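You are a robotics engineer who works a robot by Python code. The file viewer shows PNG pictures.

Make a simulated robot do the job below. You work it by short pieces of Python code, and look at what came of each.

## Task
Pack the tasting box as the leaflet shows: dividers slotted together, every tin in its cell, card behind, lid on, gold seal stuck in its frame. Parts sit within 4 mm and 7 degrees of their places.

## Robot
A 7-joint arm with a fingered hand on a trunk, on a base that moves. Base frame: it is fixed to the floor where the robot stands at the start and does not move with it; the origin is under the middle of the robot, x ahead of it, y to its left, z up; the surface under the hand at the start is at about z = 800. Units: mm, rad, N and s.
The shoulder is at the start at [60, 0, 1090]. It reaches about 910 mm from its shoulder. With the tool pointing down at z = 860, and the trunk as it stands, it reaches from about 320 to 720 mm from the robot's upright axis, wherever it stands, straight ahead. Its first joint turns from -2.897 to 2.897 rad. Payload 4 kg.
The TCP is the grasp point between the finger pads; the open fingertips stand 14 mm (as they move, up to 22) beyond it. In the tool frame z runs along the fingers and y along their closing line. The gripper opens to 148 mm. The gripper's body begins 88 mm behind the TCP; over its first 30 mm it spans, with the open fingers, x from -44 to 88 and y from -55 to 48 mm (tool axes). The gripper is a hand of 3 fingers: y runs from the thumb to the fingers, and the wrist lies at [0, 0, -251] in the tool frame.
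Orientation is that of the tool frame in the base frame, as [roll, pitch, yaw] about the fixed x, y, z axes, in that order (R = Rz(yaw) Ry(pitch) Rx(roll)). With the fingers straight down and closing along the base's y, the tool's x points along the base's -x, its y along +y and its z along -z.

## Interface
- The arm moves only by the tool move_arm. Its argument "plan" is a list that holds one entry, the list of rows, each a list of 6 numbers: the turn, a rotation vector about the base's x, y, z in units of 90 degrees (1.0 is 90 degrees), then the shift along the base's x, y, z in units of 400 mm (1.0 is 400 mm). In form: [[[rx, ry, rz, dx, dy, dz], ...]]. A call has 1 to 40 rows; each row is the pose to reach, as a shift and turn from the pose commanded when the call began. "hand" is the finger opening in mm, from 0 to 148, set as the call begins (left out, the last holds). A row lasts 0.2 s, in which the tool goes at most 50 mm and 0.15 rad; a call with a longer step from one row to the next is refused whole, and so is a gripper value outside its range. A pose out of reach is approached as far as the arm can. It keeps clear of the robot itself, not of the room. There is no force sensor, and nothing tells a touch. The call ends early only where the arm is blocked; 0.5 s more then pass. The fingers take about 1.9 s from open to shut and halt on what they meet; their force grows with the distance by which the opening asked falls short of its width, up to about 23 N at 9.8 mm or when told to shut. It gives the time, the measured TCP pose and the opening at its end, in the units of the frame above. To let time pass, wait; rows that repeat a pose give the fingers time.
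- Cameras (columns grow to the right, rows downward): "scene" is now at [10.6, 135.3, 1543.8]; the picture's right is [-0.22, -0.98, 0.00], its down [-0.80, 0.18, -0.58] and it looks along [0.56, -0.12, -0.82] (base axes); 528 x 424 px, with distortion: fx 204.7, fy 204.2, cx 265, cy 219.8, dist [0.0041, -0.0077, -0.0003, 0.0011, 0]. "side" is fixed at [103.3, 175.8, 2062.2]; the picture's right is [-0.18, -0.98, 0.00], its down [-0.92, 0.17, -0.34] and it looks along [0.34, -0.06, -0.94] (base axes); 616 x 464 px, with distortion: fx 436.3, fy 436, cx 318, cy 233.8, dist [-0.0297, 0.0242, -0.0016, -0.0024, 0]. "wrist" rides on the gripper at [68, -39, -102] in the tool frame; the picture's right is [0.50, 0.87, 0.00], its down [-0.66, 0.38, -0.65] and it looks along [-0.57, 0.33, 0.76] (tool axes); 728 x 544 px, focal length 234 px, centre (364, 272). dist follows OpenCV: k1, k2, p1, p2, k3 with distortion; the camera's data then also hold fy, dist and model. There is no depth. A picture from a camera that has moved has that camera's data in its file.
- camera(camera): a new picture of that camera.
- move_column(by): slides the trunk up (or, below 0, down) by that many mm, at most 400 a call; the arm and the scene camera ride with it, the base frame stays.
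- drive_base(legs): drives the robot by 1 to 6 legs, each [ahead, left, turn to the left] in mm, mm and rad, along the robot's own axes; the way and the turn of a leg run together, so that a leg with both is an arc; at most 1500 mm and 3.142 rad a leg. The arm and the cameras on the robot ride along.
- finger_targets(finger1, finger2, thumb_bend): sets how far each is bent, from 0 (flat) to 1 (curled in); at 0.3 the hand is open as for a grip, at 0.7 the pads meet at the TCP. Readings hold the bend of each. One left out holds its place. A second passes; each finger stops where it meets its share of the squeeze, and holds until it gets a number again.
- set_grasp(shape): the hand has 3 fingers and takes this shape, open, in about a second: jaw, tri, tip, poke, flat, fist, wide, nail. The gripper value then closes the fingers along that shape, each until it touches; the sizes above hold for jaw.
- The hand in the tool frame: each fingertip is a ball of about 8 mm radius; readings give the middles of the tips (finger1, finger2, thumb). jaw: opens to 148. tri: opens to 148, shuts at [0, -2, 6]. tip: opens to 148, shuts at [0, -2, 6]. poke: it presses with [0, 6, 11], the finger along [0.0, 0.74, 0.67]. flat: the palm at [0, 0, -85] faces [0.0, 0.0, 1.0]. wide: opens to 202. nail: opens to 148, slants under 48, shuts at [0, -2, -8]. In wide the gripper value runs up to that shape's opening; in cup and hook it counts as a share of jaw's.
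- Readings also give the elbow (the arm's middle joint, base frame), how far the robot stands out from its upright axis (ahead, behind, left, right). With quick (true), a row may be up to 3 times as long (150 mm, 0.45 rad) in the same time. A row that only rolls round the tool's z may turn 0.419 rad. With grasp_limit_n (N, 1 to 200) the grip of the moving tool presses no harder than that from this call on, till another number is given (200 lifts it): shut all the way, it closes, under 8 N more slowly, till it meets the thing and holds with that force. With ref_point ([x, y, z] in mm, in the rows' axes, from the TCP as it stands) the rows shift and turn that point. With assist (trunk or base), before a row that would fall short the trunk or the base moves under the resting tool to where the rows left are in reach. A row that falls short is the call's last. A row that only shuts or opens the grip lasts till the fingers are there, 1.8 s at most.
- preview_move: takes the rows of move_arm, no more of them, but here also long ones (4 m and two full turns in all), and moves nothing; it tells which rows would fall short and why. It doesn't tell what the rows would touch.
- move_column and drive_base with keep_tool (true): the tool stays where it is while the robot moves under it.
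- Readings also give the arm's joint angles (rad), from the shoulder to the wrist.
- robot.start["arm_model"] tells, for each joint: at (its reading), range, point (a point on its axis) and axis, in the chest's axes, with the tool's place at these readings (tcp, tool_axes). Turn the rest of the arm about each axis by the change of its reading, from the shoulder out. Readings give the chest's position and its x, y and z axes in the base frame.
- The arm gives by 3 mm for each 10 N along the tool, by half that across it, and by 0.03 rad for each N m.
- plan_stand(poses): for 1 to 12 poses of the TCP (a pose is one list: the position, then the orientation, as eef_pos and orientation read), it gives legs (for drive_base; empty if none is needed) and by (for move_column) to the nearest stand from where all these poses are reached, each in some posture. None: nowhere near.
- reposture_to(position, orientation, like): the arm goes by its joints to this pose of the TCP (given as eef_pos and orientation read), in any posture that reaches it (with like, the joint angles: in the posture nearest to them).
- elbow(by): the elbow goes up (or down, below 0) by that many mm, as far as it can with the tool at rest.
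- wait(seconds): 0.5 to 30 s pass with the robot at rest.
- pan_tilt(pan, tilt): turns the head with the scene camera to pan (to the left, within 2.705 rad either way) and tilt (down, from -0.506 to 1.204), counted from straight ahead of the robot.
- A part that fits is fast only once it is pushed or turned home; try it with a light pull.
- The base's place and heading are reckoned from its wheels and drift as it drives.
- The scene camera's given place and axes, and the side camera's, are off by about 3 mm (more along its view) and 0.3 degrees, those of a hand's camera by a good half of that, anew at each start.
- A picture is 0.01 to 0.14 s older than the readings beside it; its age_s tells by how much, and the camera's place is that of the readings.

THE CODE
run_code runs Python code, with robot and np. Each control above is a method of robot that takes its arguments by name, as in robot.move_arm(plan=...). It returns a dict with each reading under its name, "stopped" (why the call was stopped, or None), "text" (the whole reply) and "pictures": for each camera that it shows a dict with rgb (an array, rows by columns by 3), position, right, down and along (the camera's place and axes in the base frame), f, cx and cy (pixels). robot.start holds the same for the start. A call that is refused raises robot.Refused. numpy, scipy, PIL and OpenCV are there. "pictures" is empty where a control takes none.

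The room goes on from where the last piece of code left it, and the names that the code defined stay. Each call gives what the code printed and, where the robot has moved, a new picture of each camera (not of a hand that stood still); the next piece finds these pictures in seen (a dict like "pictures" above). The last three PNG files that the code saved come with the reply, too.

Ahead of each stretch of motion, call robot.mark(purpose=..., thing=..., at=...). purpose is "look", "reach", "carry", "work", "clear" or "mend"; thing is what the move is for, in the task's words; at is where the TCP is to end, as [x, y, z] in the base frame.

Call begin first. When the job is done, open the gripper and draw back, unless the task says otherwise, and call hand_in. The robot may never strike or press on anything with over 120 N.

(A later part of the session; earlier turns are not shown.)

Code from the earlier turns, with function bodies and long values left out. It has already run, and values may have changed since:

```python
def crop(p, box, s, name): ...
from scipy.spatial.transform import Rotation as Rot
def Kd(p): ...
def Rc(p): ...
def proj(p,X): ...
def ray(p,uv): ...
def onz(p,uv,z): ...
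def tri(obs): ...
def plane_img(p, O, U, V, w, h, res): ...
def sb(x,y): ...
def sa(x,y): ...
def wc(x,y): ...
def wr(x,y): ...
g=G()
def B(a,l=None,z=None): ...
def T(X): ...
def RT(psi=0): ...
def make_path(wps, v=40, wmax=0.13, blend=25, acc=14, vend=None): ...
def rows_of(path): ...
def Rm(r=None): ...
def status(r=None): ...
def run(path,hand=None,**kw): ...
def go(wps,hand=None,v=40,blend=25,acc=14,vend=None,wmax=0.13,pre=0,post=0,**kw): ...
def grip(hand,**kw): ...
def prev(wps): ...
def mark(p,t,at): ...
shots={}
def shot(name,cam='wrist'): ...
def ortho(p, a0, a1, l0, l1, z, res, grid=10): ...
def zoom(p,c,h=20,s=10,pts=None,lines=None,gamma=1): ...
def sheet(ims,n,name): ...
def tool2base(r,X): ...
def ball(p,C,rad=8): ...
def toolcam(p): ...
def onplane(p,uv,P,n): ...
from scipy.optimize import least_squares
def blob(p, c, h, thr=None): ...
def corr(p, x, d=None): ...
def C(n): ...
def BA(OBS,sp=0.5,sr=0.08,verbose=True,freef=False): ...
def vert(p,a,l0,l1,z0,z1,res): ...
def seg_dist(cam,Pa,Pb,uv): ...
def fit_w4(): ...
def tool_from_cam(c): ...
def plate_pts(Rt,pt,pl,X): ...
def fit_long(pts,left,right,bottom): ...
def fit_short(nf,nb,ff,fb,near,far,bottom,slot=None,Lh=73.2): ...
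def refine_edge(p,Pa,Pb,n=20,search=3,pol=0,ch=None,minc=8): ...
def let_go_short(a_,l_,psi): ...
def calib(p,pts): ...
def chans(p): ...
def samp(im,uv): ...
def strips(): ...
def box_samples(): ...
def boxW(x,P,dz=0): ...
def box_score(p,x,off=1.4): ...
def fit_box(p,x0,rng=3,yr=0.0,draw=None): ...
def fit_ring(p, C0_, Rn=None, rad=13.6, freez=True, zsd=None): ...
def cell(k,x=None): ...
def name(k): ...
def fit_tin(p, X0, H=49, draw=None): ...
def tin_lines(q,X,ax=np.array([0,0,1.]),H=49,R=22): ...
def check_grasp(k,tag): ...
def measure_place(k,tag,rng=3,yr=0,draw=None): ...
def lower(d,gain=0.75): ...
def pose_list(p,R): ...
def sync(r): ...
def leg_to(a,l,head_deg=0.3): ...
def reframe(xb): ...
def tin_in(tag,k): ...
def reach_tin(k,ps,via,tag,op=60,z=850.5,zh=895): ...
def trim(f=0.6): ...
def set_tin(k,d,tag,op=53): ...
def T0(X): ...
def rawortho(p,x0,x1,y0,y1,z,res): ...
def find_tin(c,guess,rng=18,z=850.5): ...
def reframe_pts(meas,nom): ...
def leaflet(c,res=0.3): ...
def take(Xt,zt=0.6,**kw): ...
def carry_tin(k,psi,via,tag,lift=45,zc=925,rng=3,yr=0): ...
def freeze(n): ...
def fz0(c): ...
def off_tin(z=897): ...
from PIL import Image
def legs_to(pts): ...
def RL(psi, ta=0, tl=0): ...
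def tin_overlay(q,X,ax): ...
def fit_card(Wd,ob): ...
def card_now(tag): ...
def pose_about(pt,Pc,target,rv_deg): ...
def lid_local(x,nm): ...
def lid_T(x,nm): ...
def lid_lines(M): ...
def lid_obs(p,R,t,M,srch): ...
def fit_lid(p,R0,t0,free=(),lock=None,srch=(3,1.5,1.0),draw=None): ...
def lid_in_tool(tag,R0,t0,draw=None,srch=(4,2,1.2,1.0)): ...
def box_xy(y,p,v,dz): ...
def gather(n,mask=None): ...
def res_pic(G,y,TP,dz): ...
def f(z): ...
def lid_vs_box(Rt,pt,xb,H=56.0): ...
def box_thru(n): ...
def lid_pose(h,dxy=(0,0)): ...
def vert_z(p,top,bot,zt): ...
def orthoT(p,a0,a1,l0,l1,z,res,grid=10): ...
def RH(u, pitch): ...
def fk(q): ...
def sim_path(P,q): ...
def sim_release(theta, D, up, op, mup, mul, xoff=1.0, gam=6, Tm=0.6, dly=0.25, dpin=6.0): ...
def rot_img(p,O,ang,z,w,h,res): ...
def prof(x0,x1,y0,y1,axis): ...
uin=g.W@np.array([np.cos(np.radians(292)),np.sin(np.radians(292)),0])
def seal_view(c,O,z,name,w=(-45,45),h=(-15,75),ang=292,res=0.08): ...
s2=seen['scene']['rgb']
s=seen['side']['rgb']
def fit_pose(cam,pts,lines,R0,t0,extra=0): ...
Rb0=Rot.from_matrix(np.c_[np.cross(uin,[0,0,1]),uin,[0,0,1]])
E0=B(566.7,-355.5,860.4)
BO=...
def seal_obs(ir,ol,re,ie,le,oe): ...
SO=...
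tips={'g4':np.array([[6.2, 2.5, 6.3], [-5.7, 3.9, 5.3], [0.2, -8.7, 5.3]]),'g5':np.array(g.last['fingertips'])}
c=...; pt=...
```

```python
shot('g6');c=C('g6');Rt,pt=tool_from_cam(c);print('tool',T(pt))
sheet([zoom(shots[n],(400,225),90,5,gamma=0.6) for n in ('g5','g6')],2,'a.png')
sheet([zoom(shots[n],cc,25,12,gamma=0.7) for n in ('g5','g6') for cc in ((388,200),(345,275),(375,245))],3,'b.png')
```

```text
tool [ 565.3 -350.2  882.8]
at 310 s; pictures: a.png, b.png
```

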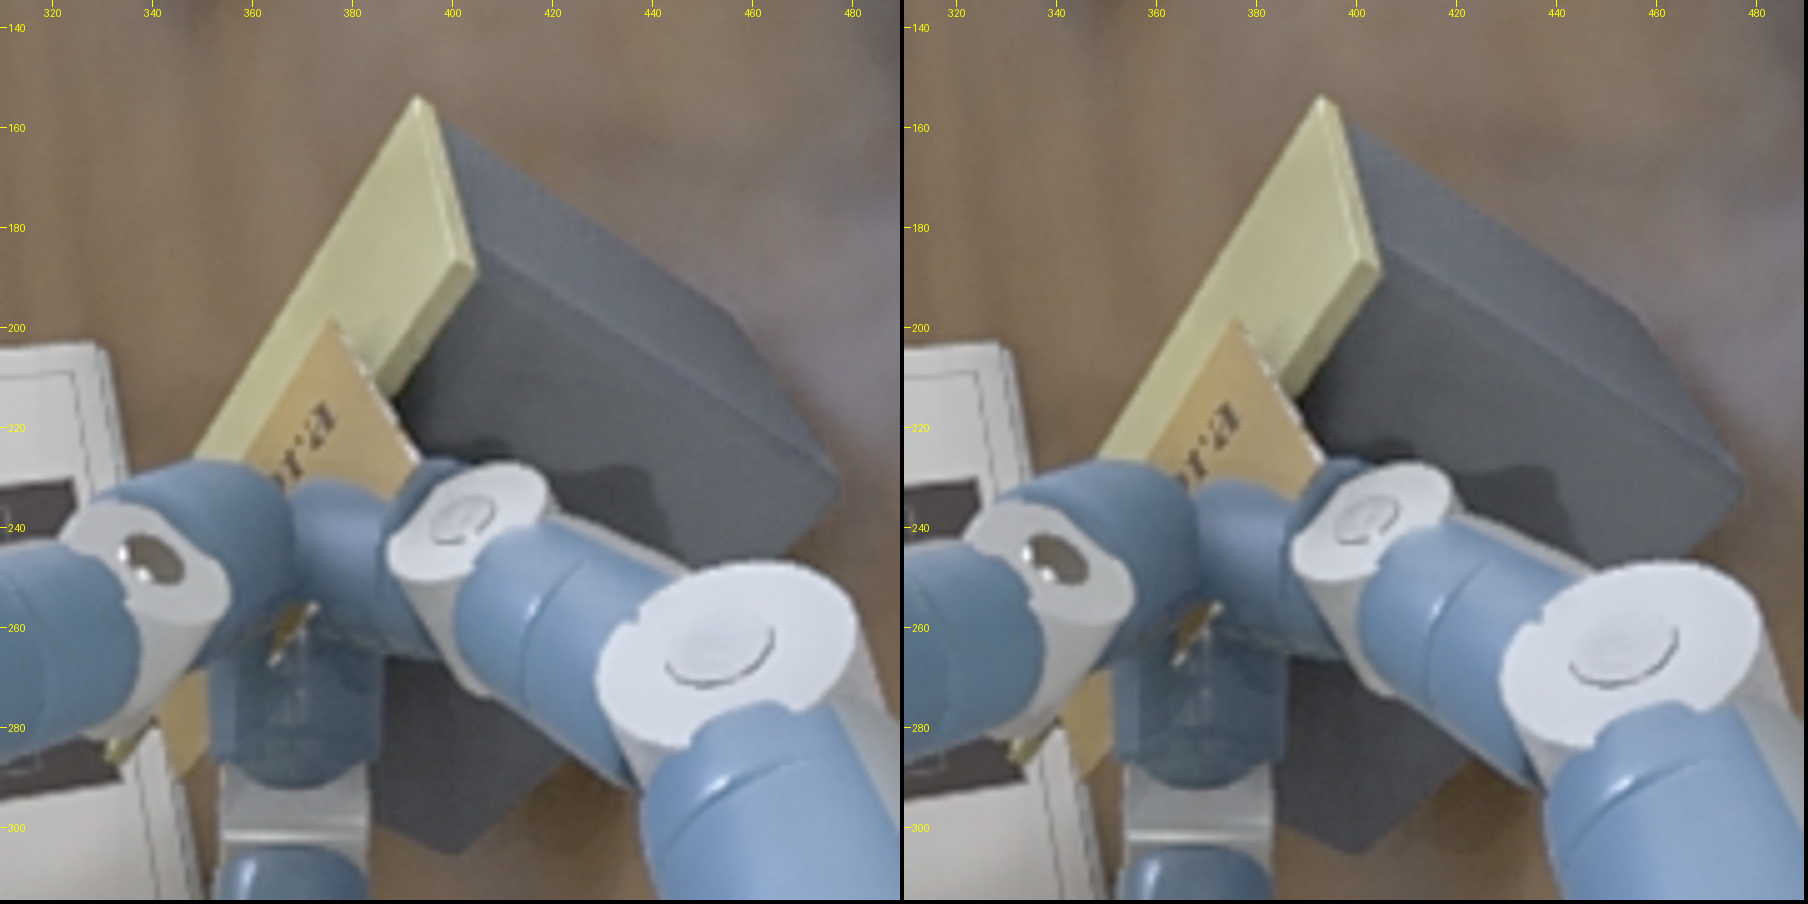

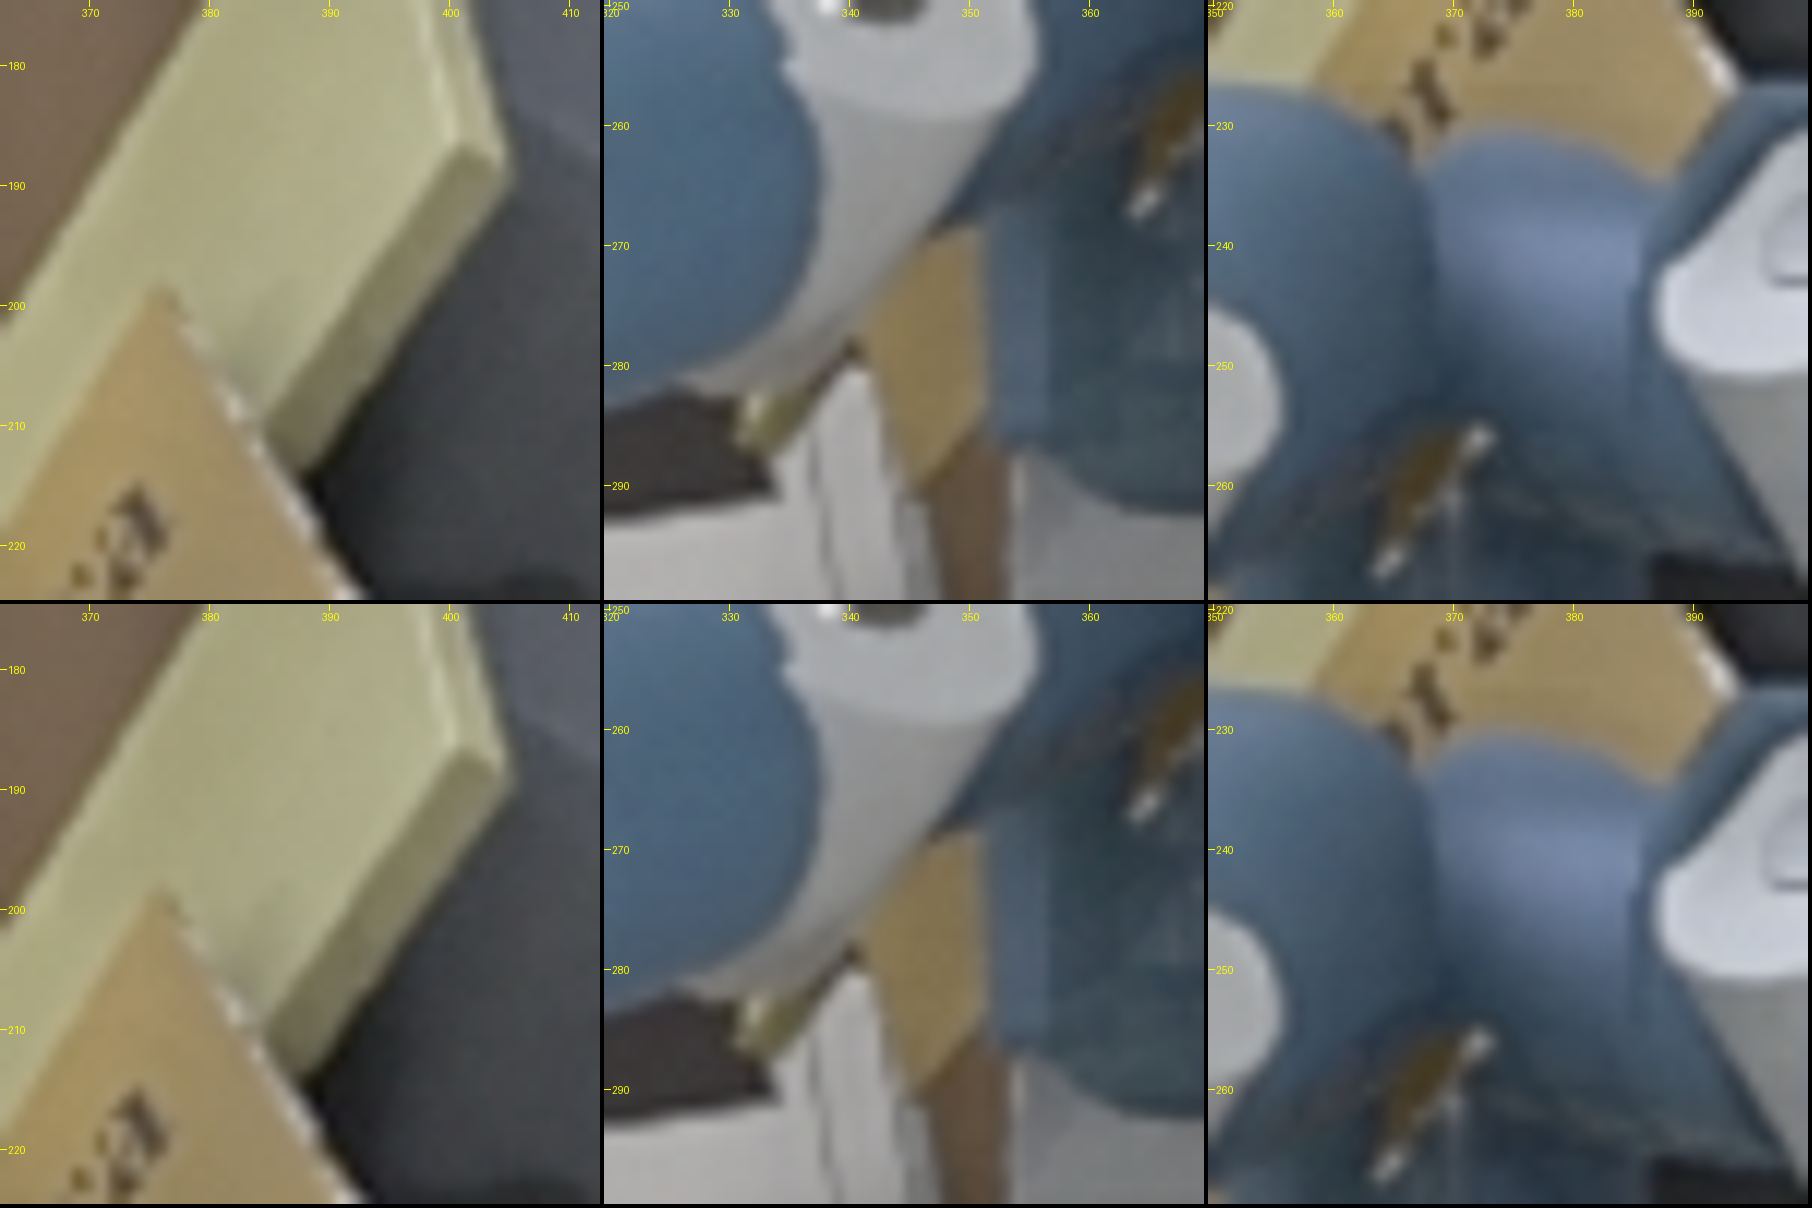

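```python
Rsl,tsl,r,sd=fit_pose(c,*SO['g5'],Rb0,E0+(pt-B(565.9,-355.1,859.9)))
RsT=Rt.inv()*Rsl;tsT=Rt.inv().apply(tsl-pt);print('seal in tool',np.round(tsT,1),'inner edge',np.round(RsT.apply([0,26,-1])+tsT,1))
vin=np.cross(uin,[0,0,1]);up=np.array([0,0,1.])
def corner(th): a_=np.radians(45+th);return 84.85*(-np.cos(a_)*uin+np.sin(a_)*up)
p0=g.p.copy();R0_=g.R
wp=[(p0+corner(th)-corner(27.0),R0_) for th in (22,17,12,8,4,0)]
wp[-1]=(wp[-1][0]+[0,0,-0.8],R0_)
print([np.round([(w[0]-p0)@uin,(w[0]-p0)[2]],1).tolist() for w in wp])
mark('mend','gold seal',wp[-1][0])
go(wp,v=7,acc=3,vend=1.5,blend=2)
shot('g7');c=C('g7');Rt,pt=tool_from_cam(c);print('tool',T(pt))
sheet([zoom(shots[n],(385,215),90,5,gamma=0.6) for n in ('g4','g7')],2,'a.png')
sheet([zoom(shots[n],cc,25,12,gamma=0.7) for n in ('g7',) for cc in ((388,200),(345,275),(375,245))],3,'b.png')
```

```text
seal in tool [-1.   0.7 -2. ] inner edge [-1.3 -7.1 22.8]
[[-6.9, -2.6], [-13.6, -5.8], [-20.0, -9.5], [-24.8, -12.9], [-29.4, -16.7], [-33.8, -21.5]]
t 312.1 T [ 553.8 -319.6  863.3] err [0.5 1.4 3.1] rot err deg [ 0.37  0.14 -0.25] open 0.8 stop None
  tips [[5.3, 4.2, 5.7], [-5.1, 4.3, 5.4], [0.1, -5.1, 3.9]] q [0.489, 0.962, -0.384, 1.916, -2.705, 0.721, 0.178] chest [158.3, 176.8, 1089.6]
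tool [ 552.9 -319.8  862.5]
at 312 s; pictures: scene, wrist, side, a.png, b.png
```

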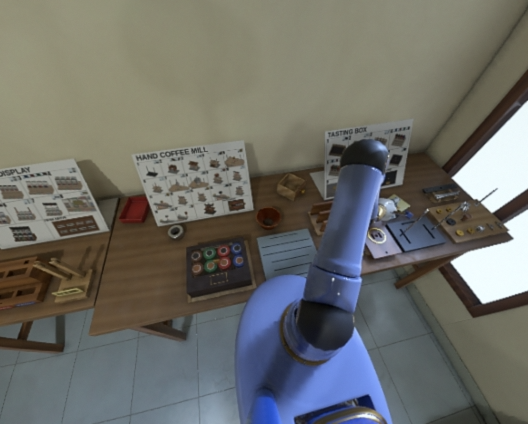

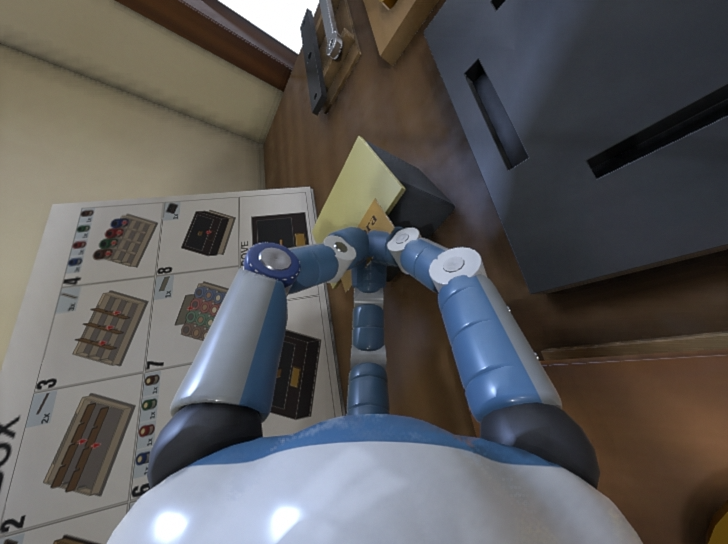

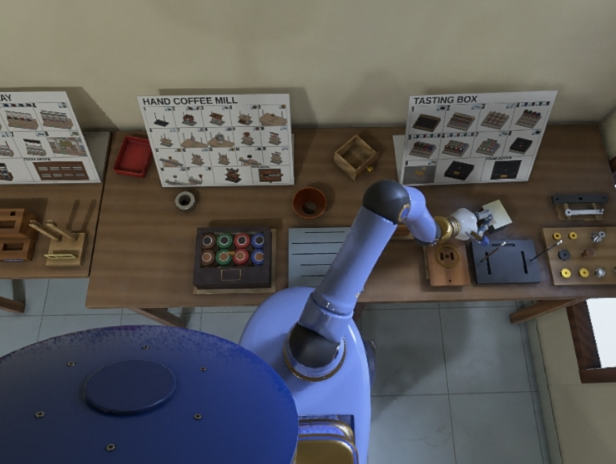

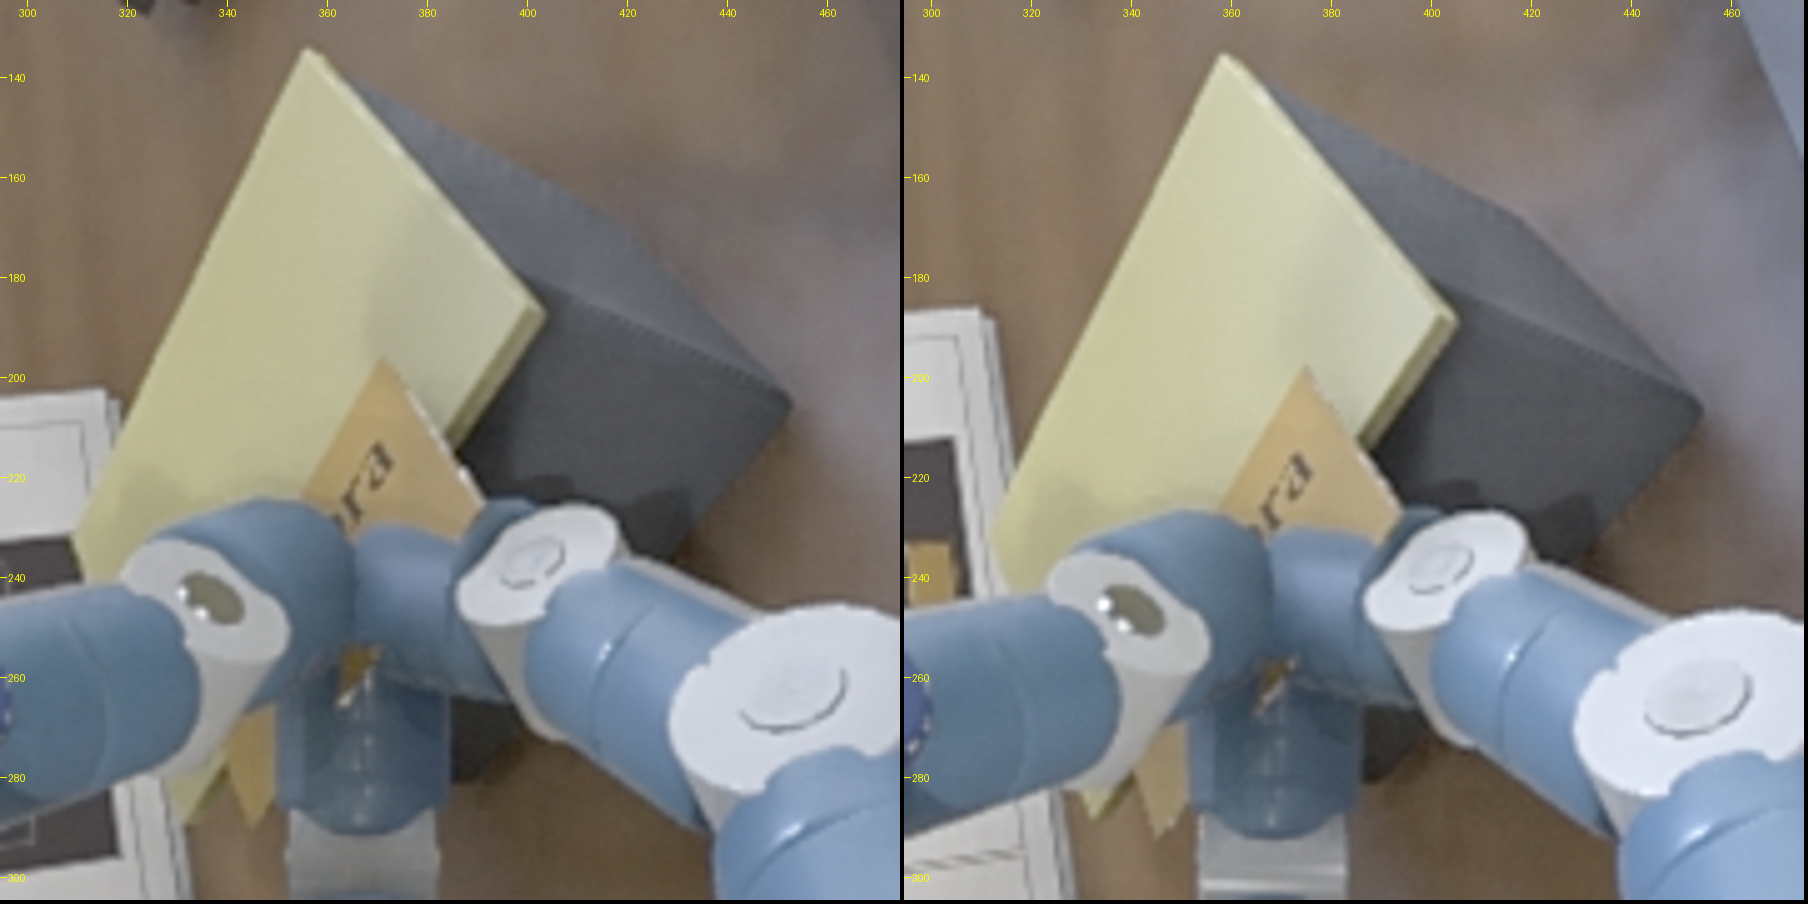

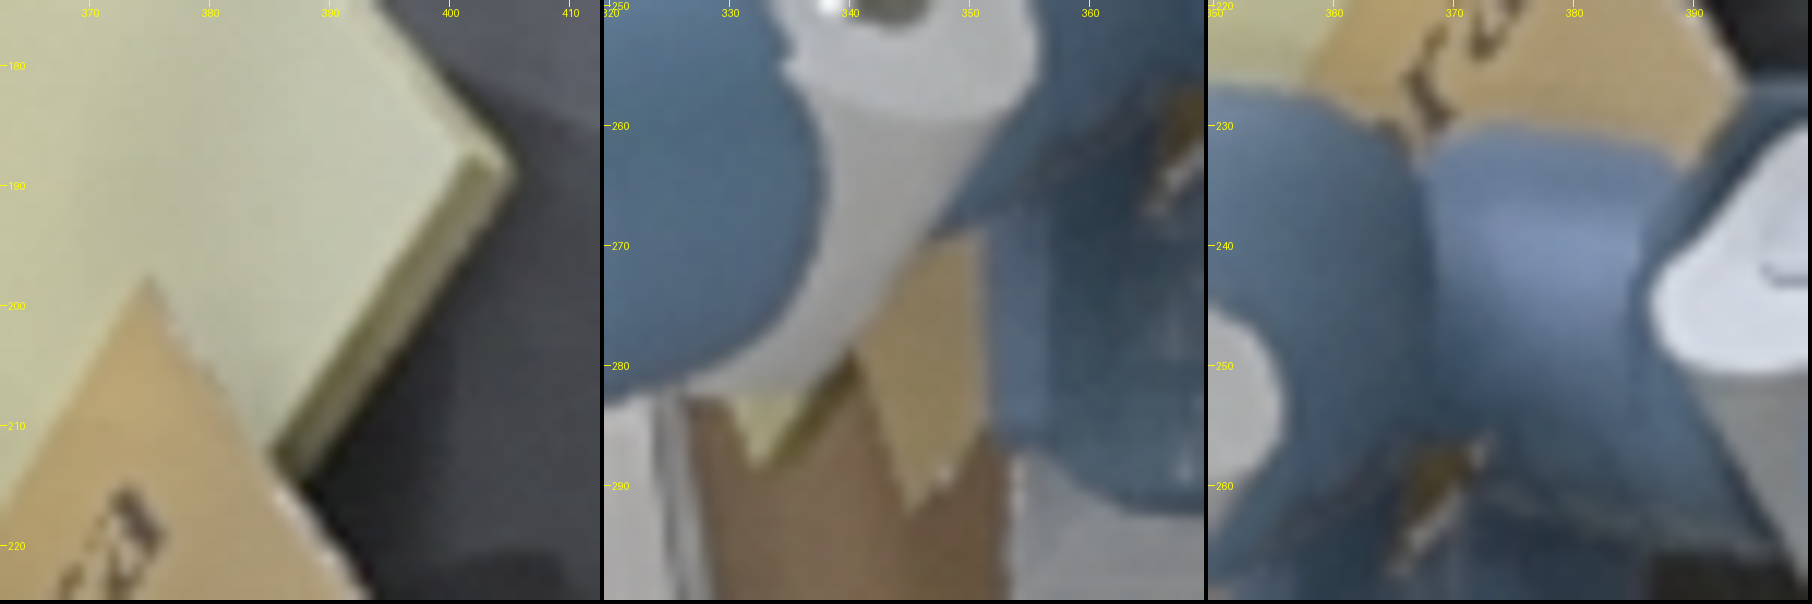

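```python
BO['g7']=[((40,0,0),(402,187)),((40,0,-3),(405.8,189)),((40,60,0),(358,134.7)),((-40,0,0),(332.2,288.7)),((-40,60,0),(311.5,232)),((40,9,-60),(454.8,206.5)),((40,60,-60),(417.5,168)),((-40,9,-60),(388,281))]
SO['g7']=seal_obs((375,197.2),(345.3,292.5),[(393.8,226.5),(384.3,211.7)],[(357.5,226.3)],[(340.8,279)],[(365.5,267),(372.8,256.5),(351.8,285)])
def report(n,tp=None,Rinit=None,tinit=None):
    c=C(n);Rt,pt=tool_from_cam(c);tw=Rt.apply(tp if tp is not None else g.last['fingertips'])+pt
    R,t,r,sd=fit_pose(c,BO[n],[],Rb0,E0-22*uin-[0,0,1]);Rblk,tblk=R,t
    print(n,'block',np.round(Rb0.inv().apply(t-E0),1),np.round((Rb0.inv()*R).as_rotvec(degrees=True),1),r)
    print('   tips in liner frame',np.round(R.inv().apply(tw-t),1).tolist())
    R,t,r,sd=fit_pose(c,*SO[n],Rt*RsT,Rt.apply(tsT)+pt)
    print(n,'seal',np.round(Rb0.inv().apply(t-E0),1),np.round((Rb0.inv()*R).as_rotvec(degrees=True),1),r,sd)
    print('   tips in seal frame',np.round(R.inv().apply(tw-t),1).tolist(),'seal edges in liner frame',np.round(Rblk.inv().apply(R.apply([[0,0,0],[0,26,0]])+t-tblk),1).tolist())
    return Rblk,tblk,R,t
Rblk,tblk,Rsl,tsl=report('g7')
# the same fits on the untouched seal, as a check of their bias
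BO['g2']=[((40,0,0),(398,185.3)),((40,0,-3),(401.8,186.8))]
zoom(shots['g3'],(385,210),90,5,gamma=0.6).save('a.png')
sheet([zoom(shots['g3'],cc,25,12,gamma=0.7) for cc in ((388,200),(340,275),(385,230))],3,'b.png')
```

```text
g7 block [ -2.1 -25.9  -1.2] [ 0.1  0.5 -0.8] [-0.1  0.3  0.1  0.  -0.2  0.8  0.2 -0.6 -1.2 -0.9  0.6 -0.4 -0.   0.2
  0.8  0.6]
   tips in liner frame [[7.0, -9.1, -2.9], [-3.4, -9.3, -2.9], [1.7, -6.6, 6.3]]
g7 seal [ -0.3 -42.8   4.3] [-5.3  0.6 -0. ] [ 0.2  0.1  0.1  0.2  0.  -0.   0.3 -0.1  0.3 -0.1 -0. ] [0.4 0.4 0.5 0.7 0.6 0.6]
   tips in seal frame [[5.1, 8.5, -7.7], [-5.3, 8.4, -7.8], [-0.1, 10.1, 1.6]] seal edges in liner frame [[2.0, -16.8, 5.6], [1.7, 9.0, 3.1]]
at 312 s; pictures: a.png, b.png
```

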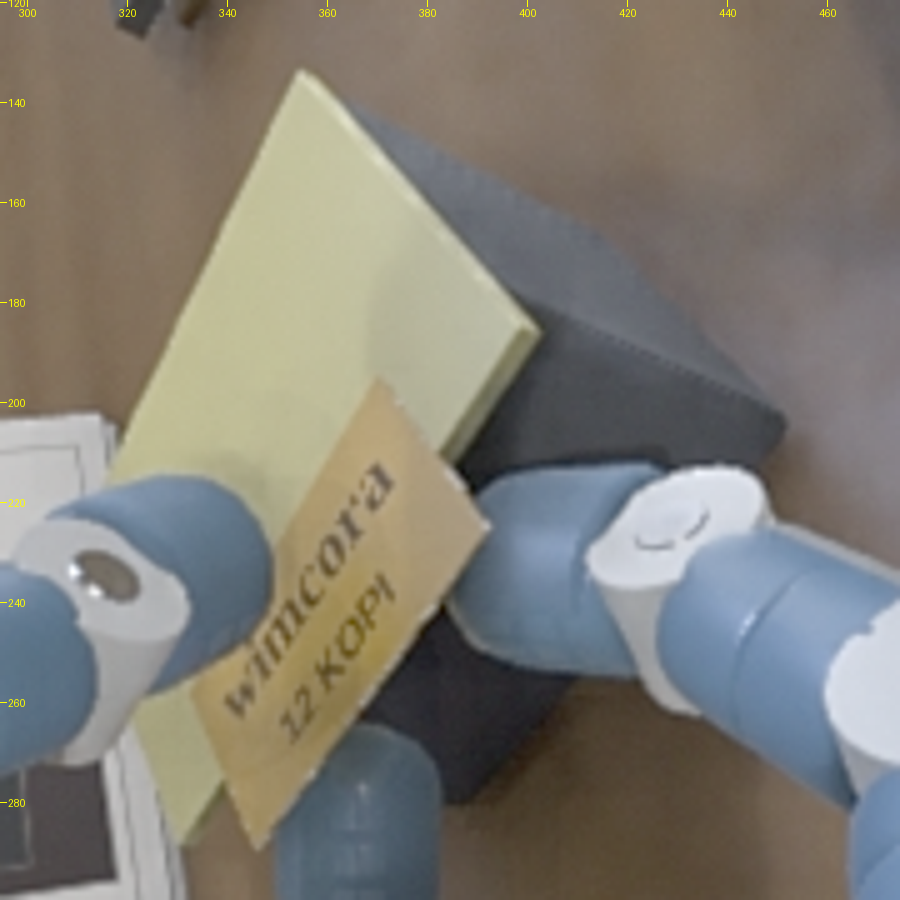

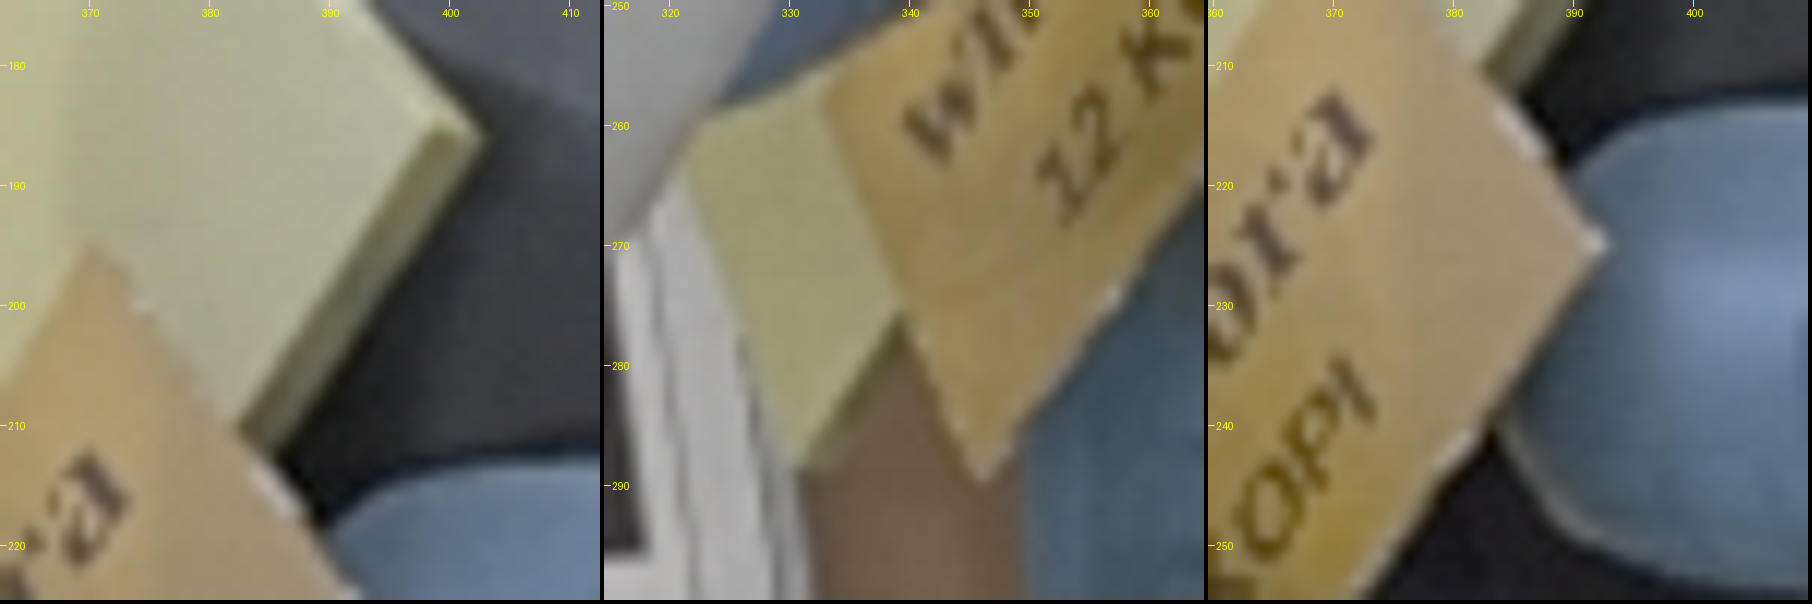

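```python
freeze('g7')
run([(g.p,g.R)]*3,hand=5)
shot('g8')
go([(g.p-4*uin+[0,0,0.3],g.R)],v=2,acc=2,post=1)
shot('g9');c=C('g9');Rt,pt=tool_from_cam(c);print('tool',T(pt))
sheet([zoom(shots[n],(385,215),90,5,gamma=0.6) for n in ('g8','g9')],2,'a.png')
sheet([zoom(shots[n],cc,25,12,gamma=0.7) for n in ('g8','g9') for cc in ((388,200),(345,275),(375,245))],3,'b.png')
```

```text
t 313.2 T [ 555.3 -320.2  860.1] err [ 2.   0.8 -0.1] rot err deg [ 0.47  0.18 -0.25] open 5.0 stop None
  tips [[8.9, 5.0, 6.1], [-8.6, 5.5, 6.2], [-0.5, -10.9, 6.0]] q [0.489, 0.965, -0.382, 1.915, -2.704, 0.721, 0.178] chest [158.2, 176.7, 1089.6]
t 314.3 T [ 552.8 -317.2  861. ] err [1.1 0.1 0.5] rot err deg [ 0.37  0.14 -0.25] open 4.7 stop None
  tips [[8.9, 5.0, 6.1], [-9.9, 5.3, 5.9], [-0.5, -10.9, 6.0]] q [0.487, 0.962, -0.38, 1.925, -2.704, 0.728, 0.18] chest [158.2, 176.8, 1089.6]
tool [ 552.5 -317.4  861.2]
at 314 s; pictures: scene, wrist, side, a.png, b.png
```

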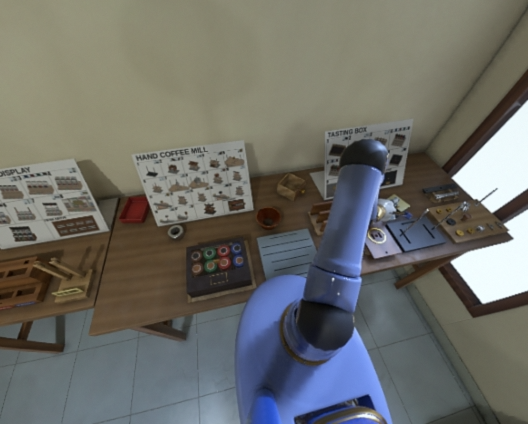

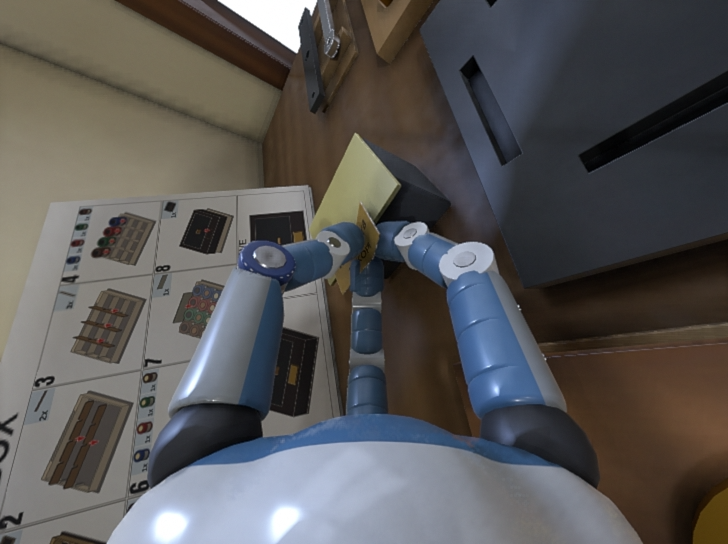

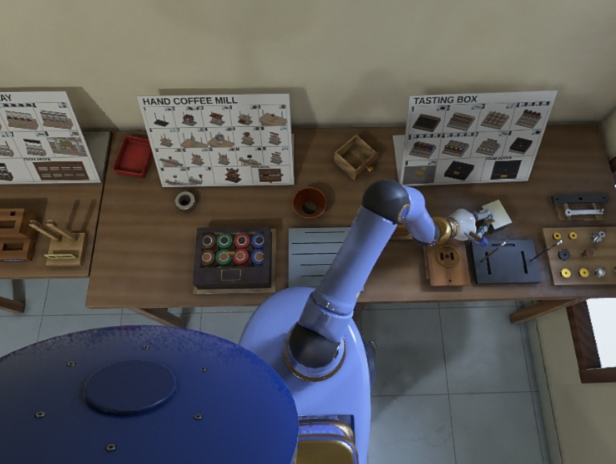

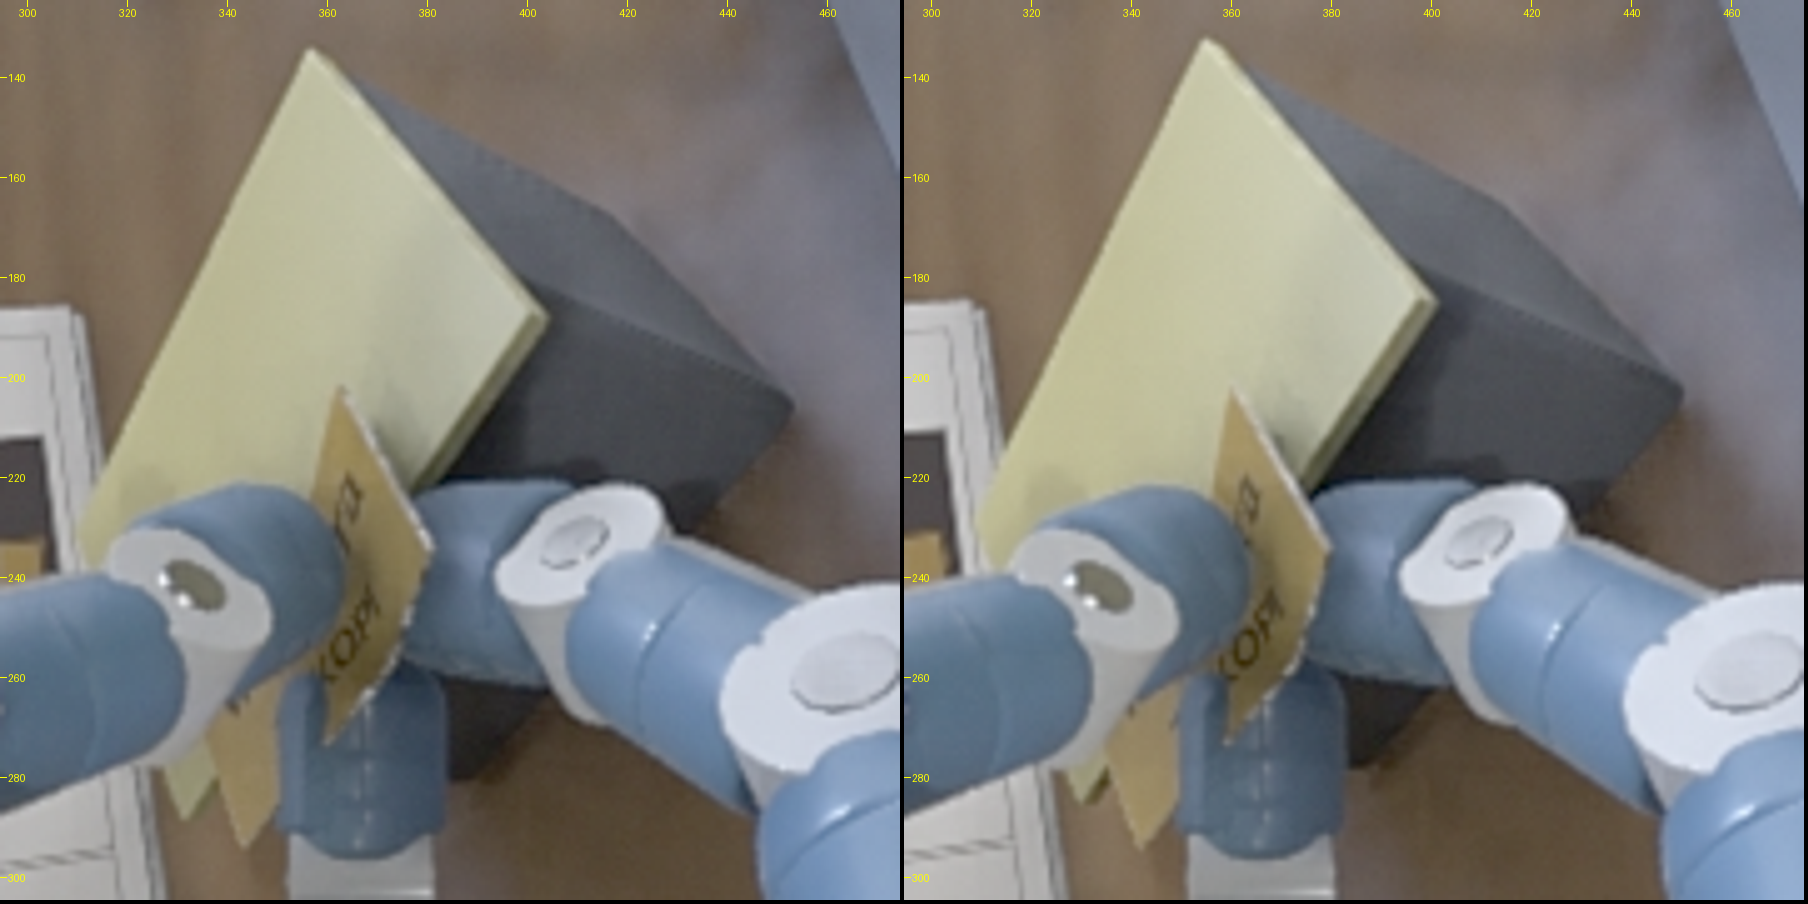

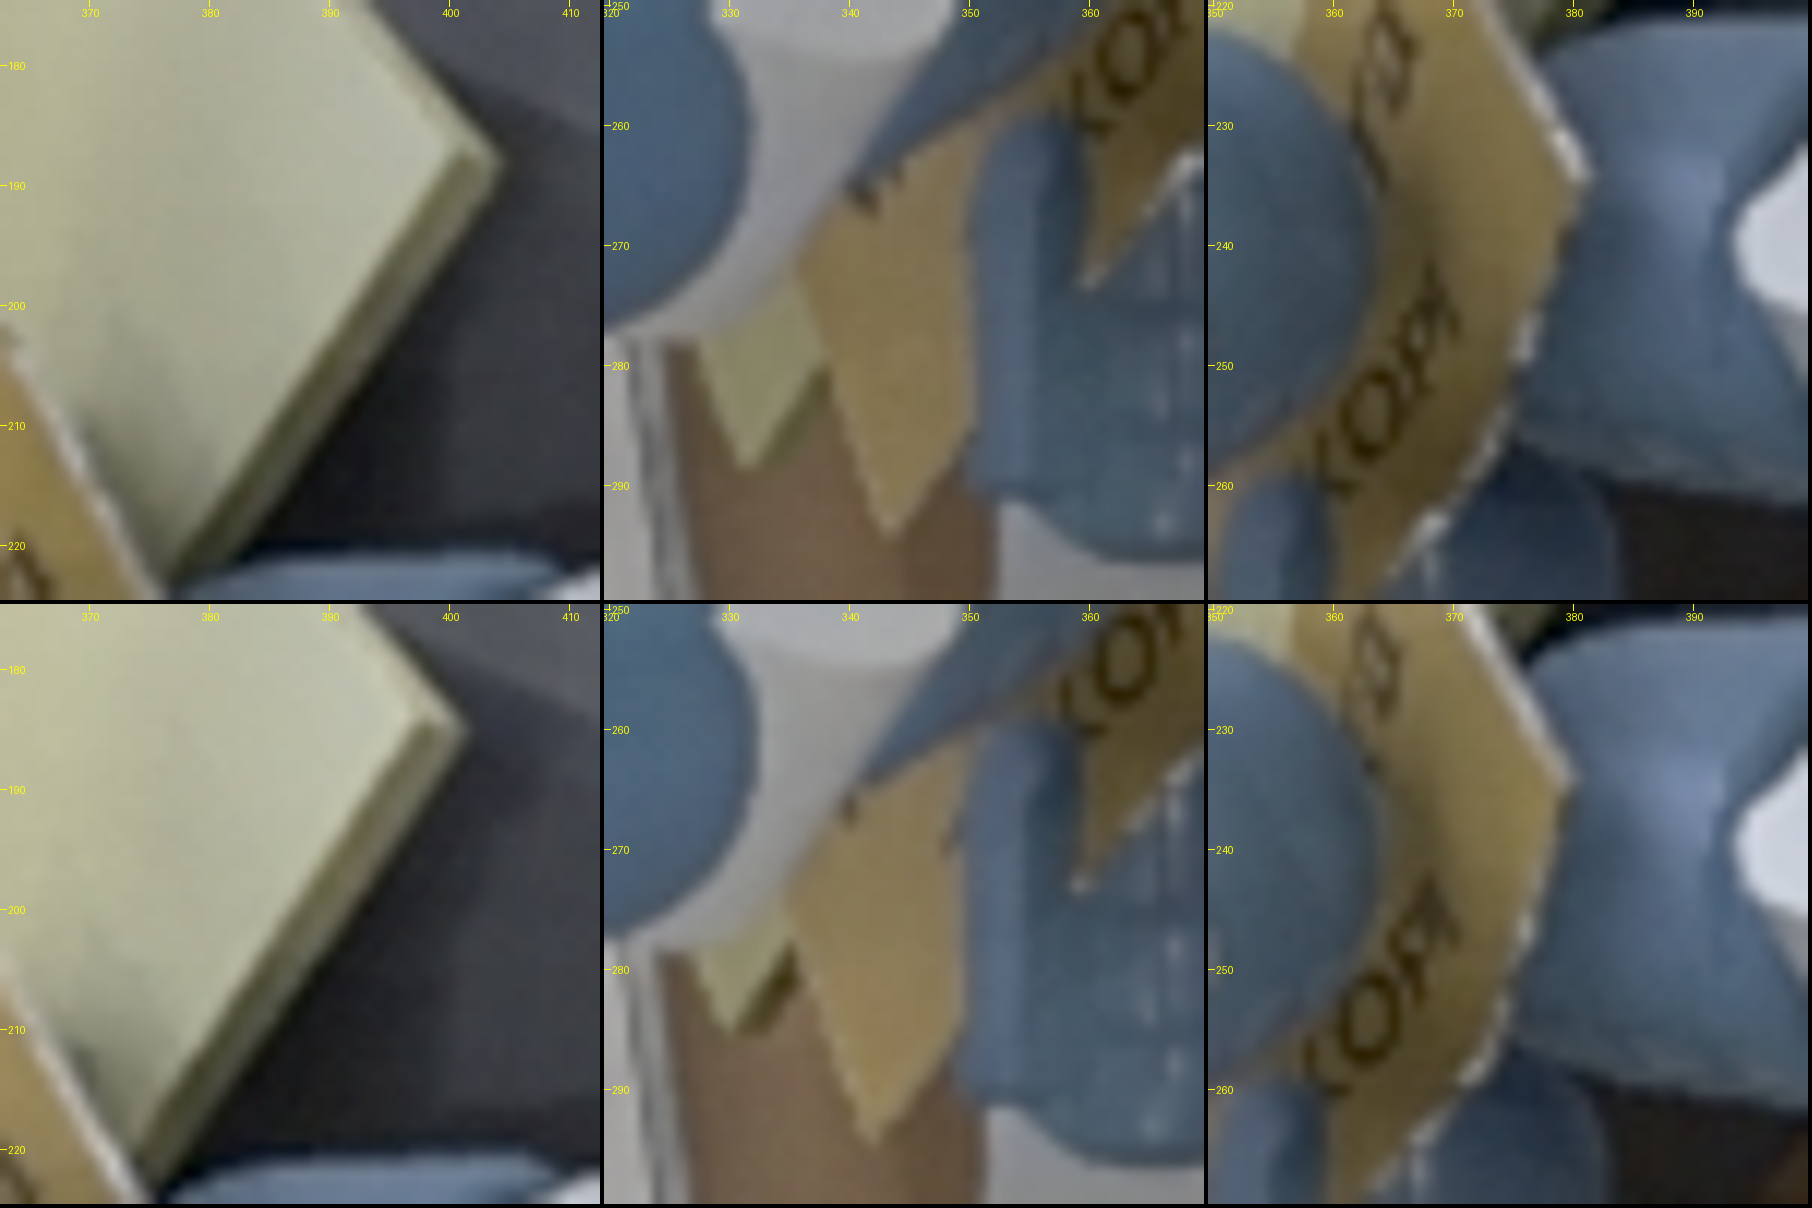

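```python
run([(g.p,g.R)]*2,hand=0)
shot('g10')
mark('work','gold seal',g.p+[0,0,9])
go([(g.p-1.0*vin+[0,0,9],g.R)],v=3,acc=2,vend=2)
shot('g11');c=C('g11');Rt,pt=tool_from_cam(c);print('tool',T(pt))
sheet([zoom(shots[n],(385,215),90,5,gamma=0.6) for n in ('g10','g11')],2,'a.png')
sheet([zoom(shots[n],(362,248),55,8,gamma=0.7) for n in ('g10','g11')],2,'b.png')
```

```text
t 315.4 T [ 553.4 -317.2  863.1] err [1.7 0.  2.6] rot err deg [ 0.26  0.1  -0.25] open 0.7 stop None
  tips [[6.2, 3.9, 4.7], [-4.8, 3.7, 4.9], [0.1, -6.4, 5.4]] q [0.485, 0.962, -0.382, 1.925, -2.704, 0.73, 0.178] chest [158.3, 176.7, 1089.7]
t 316.7 T [ 555.  -317.9  871.7] err [ 2.3 -1.   2.2] rot err deg [ 0.43  0.29 -0.25] open 0.3 stop None
  tips [[5.0, 3.1, 5.3], [-5.0, 5.1, 4.6], [0.8, -5.6, 5.1]] q [0.48, 0.939, -0.387, 1.932, -2.702, 0.712, 0.168] chest [158.3, 176.6, 1089.6]
tool [ 554.3 -317.4  869.2]
at 317 s; pictures: scene, wrist, side, a.png, b.png
```

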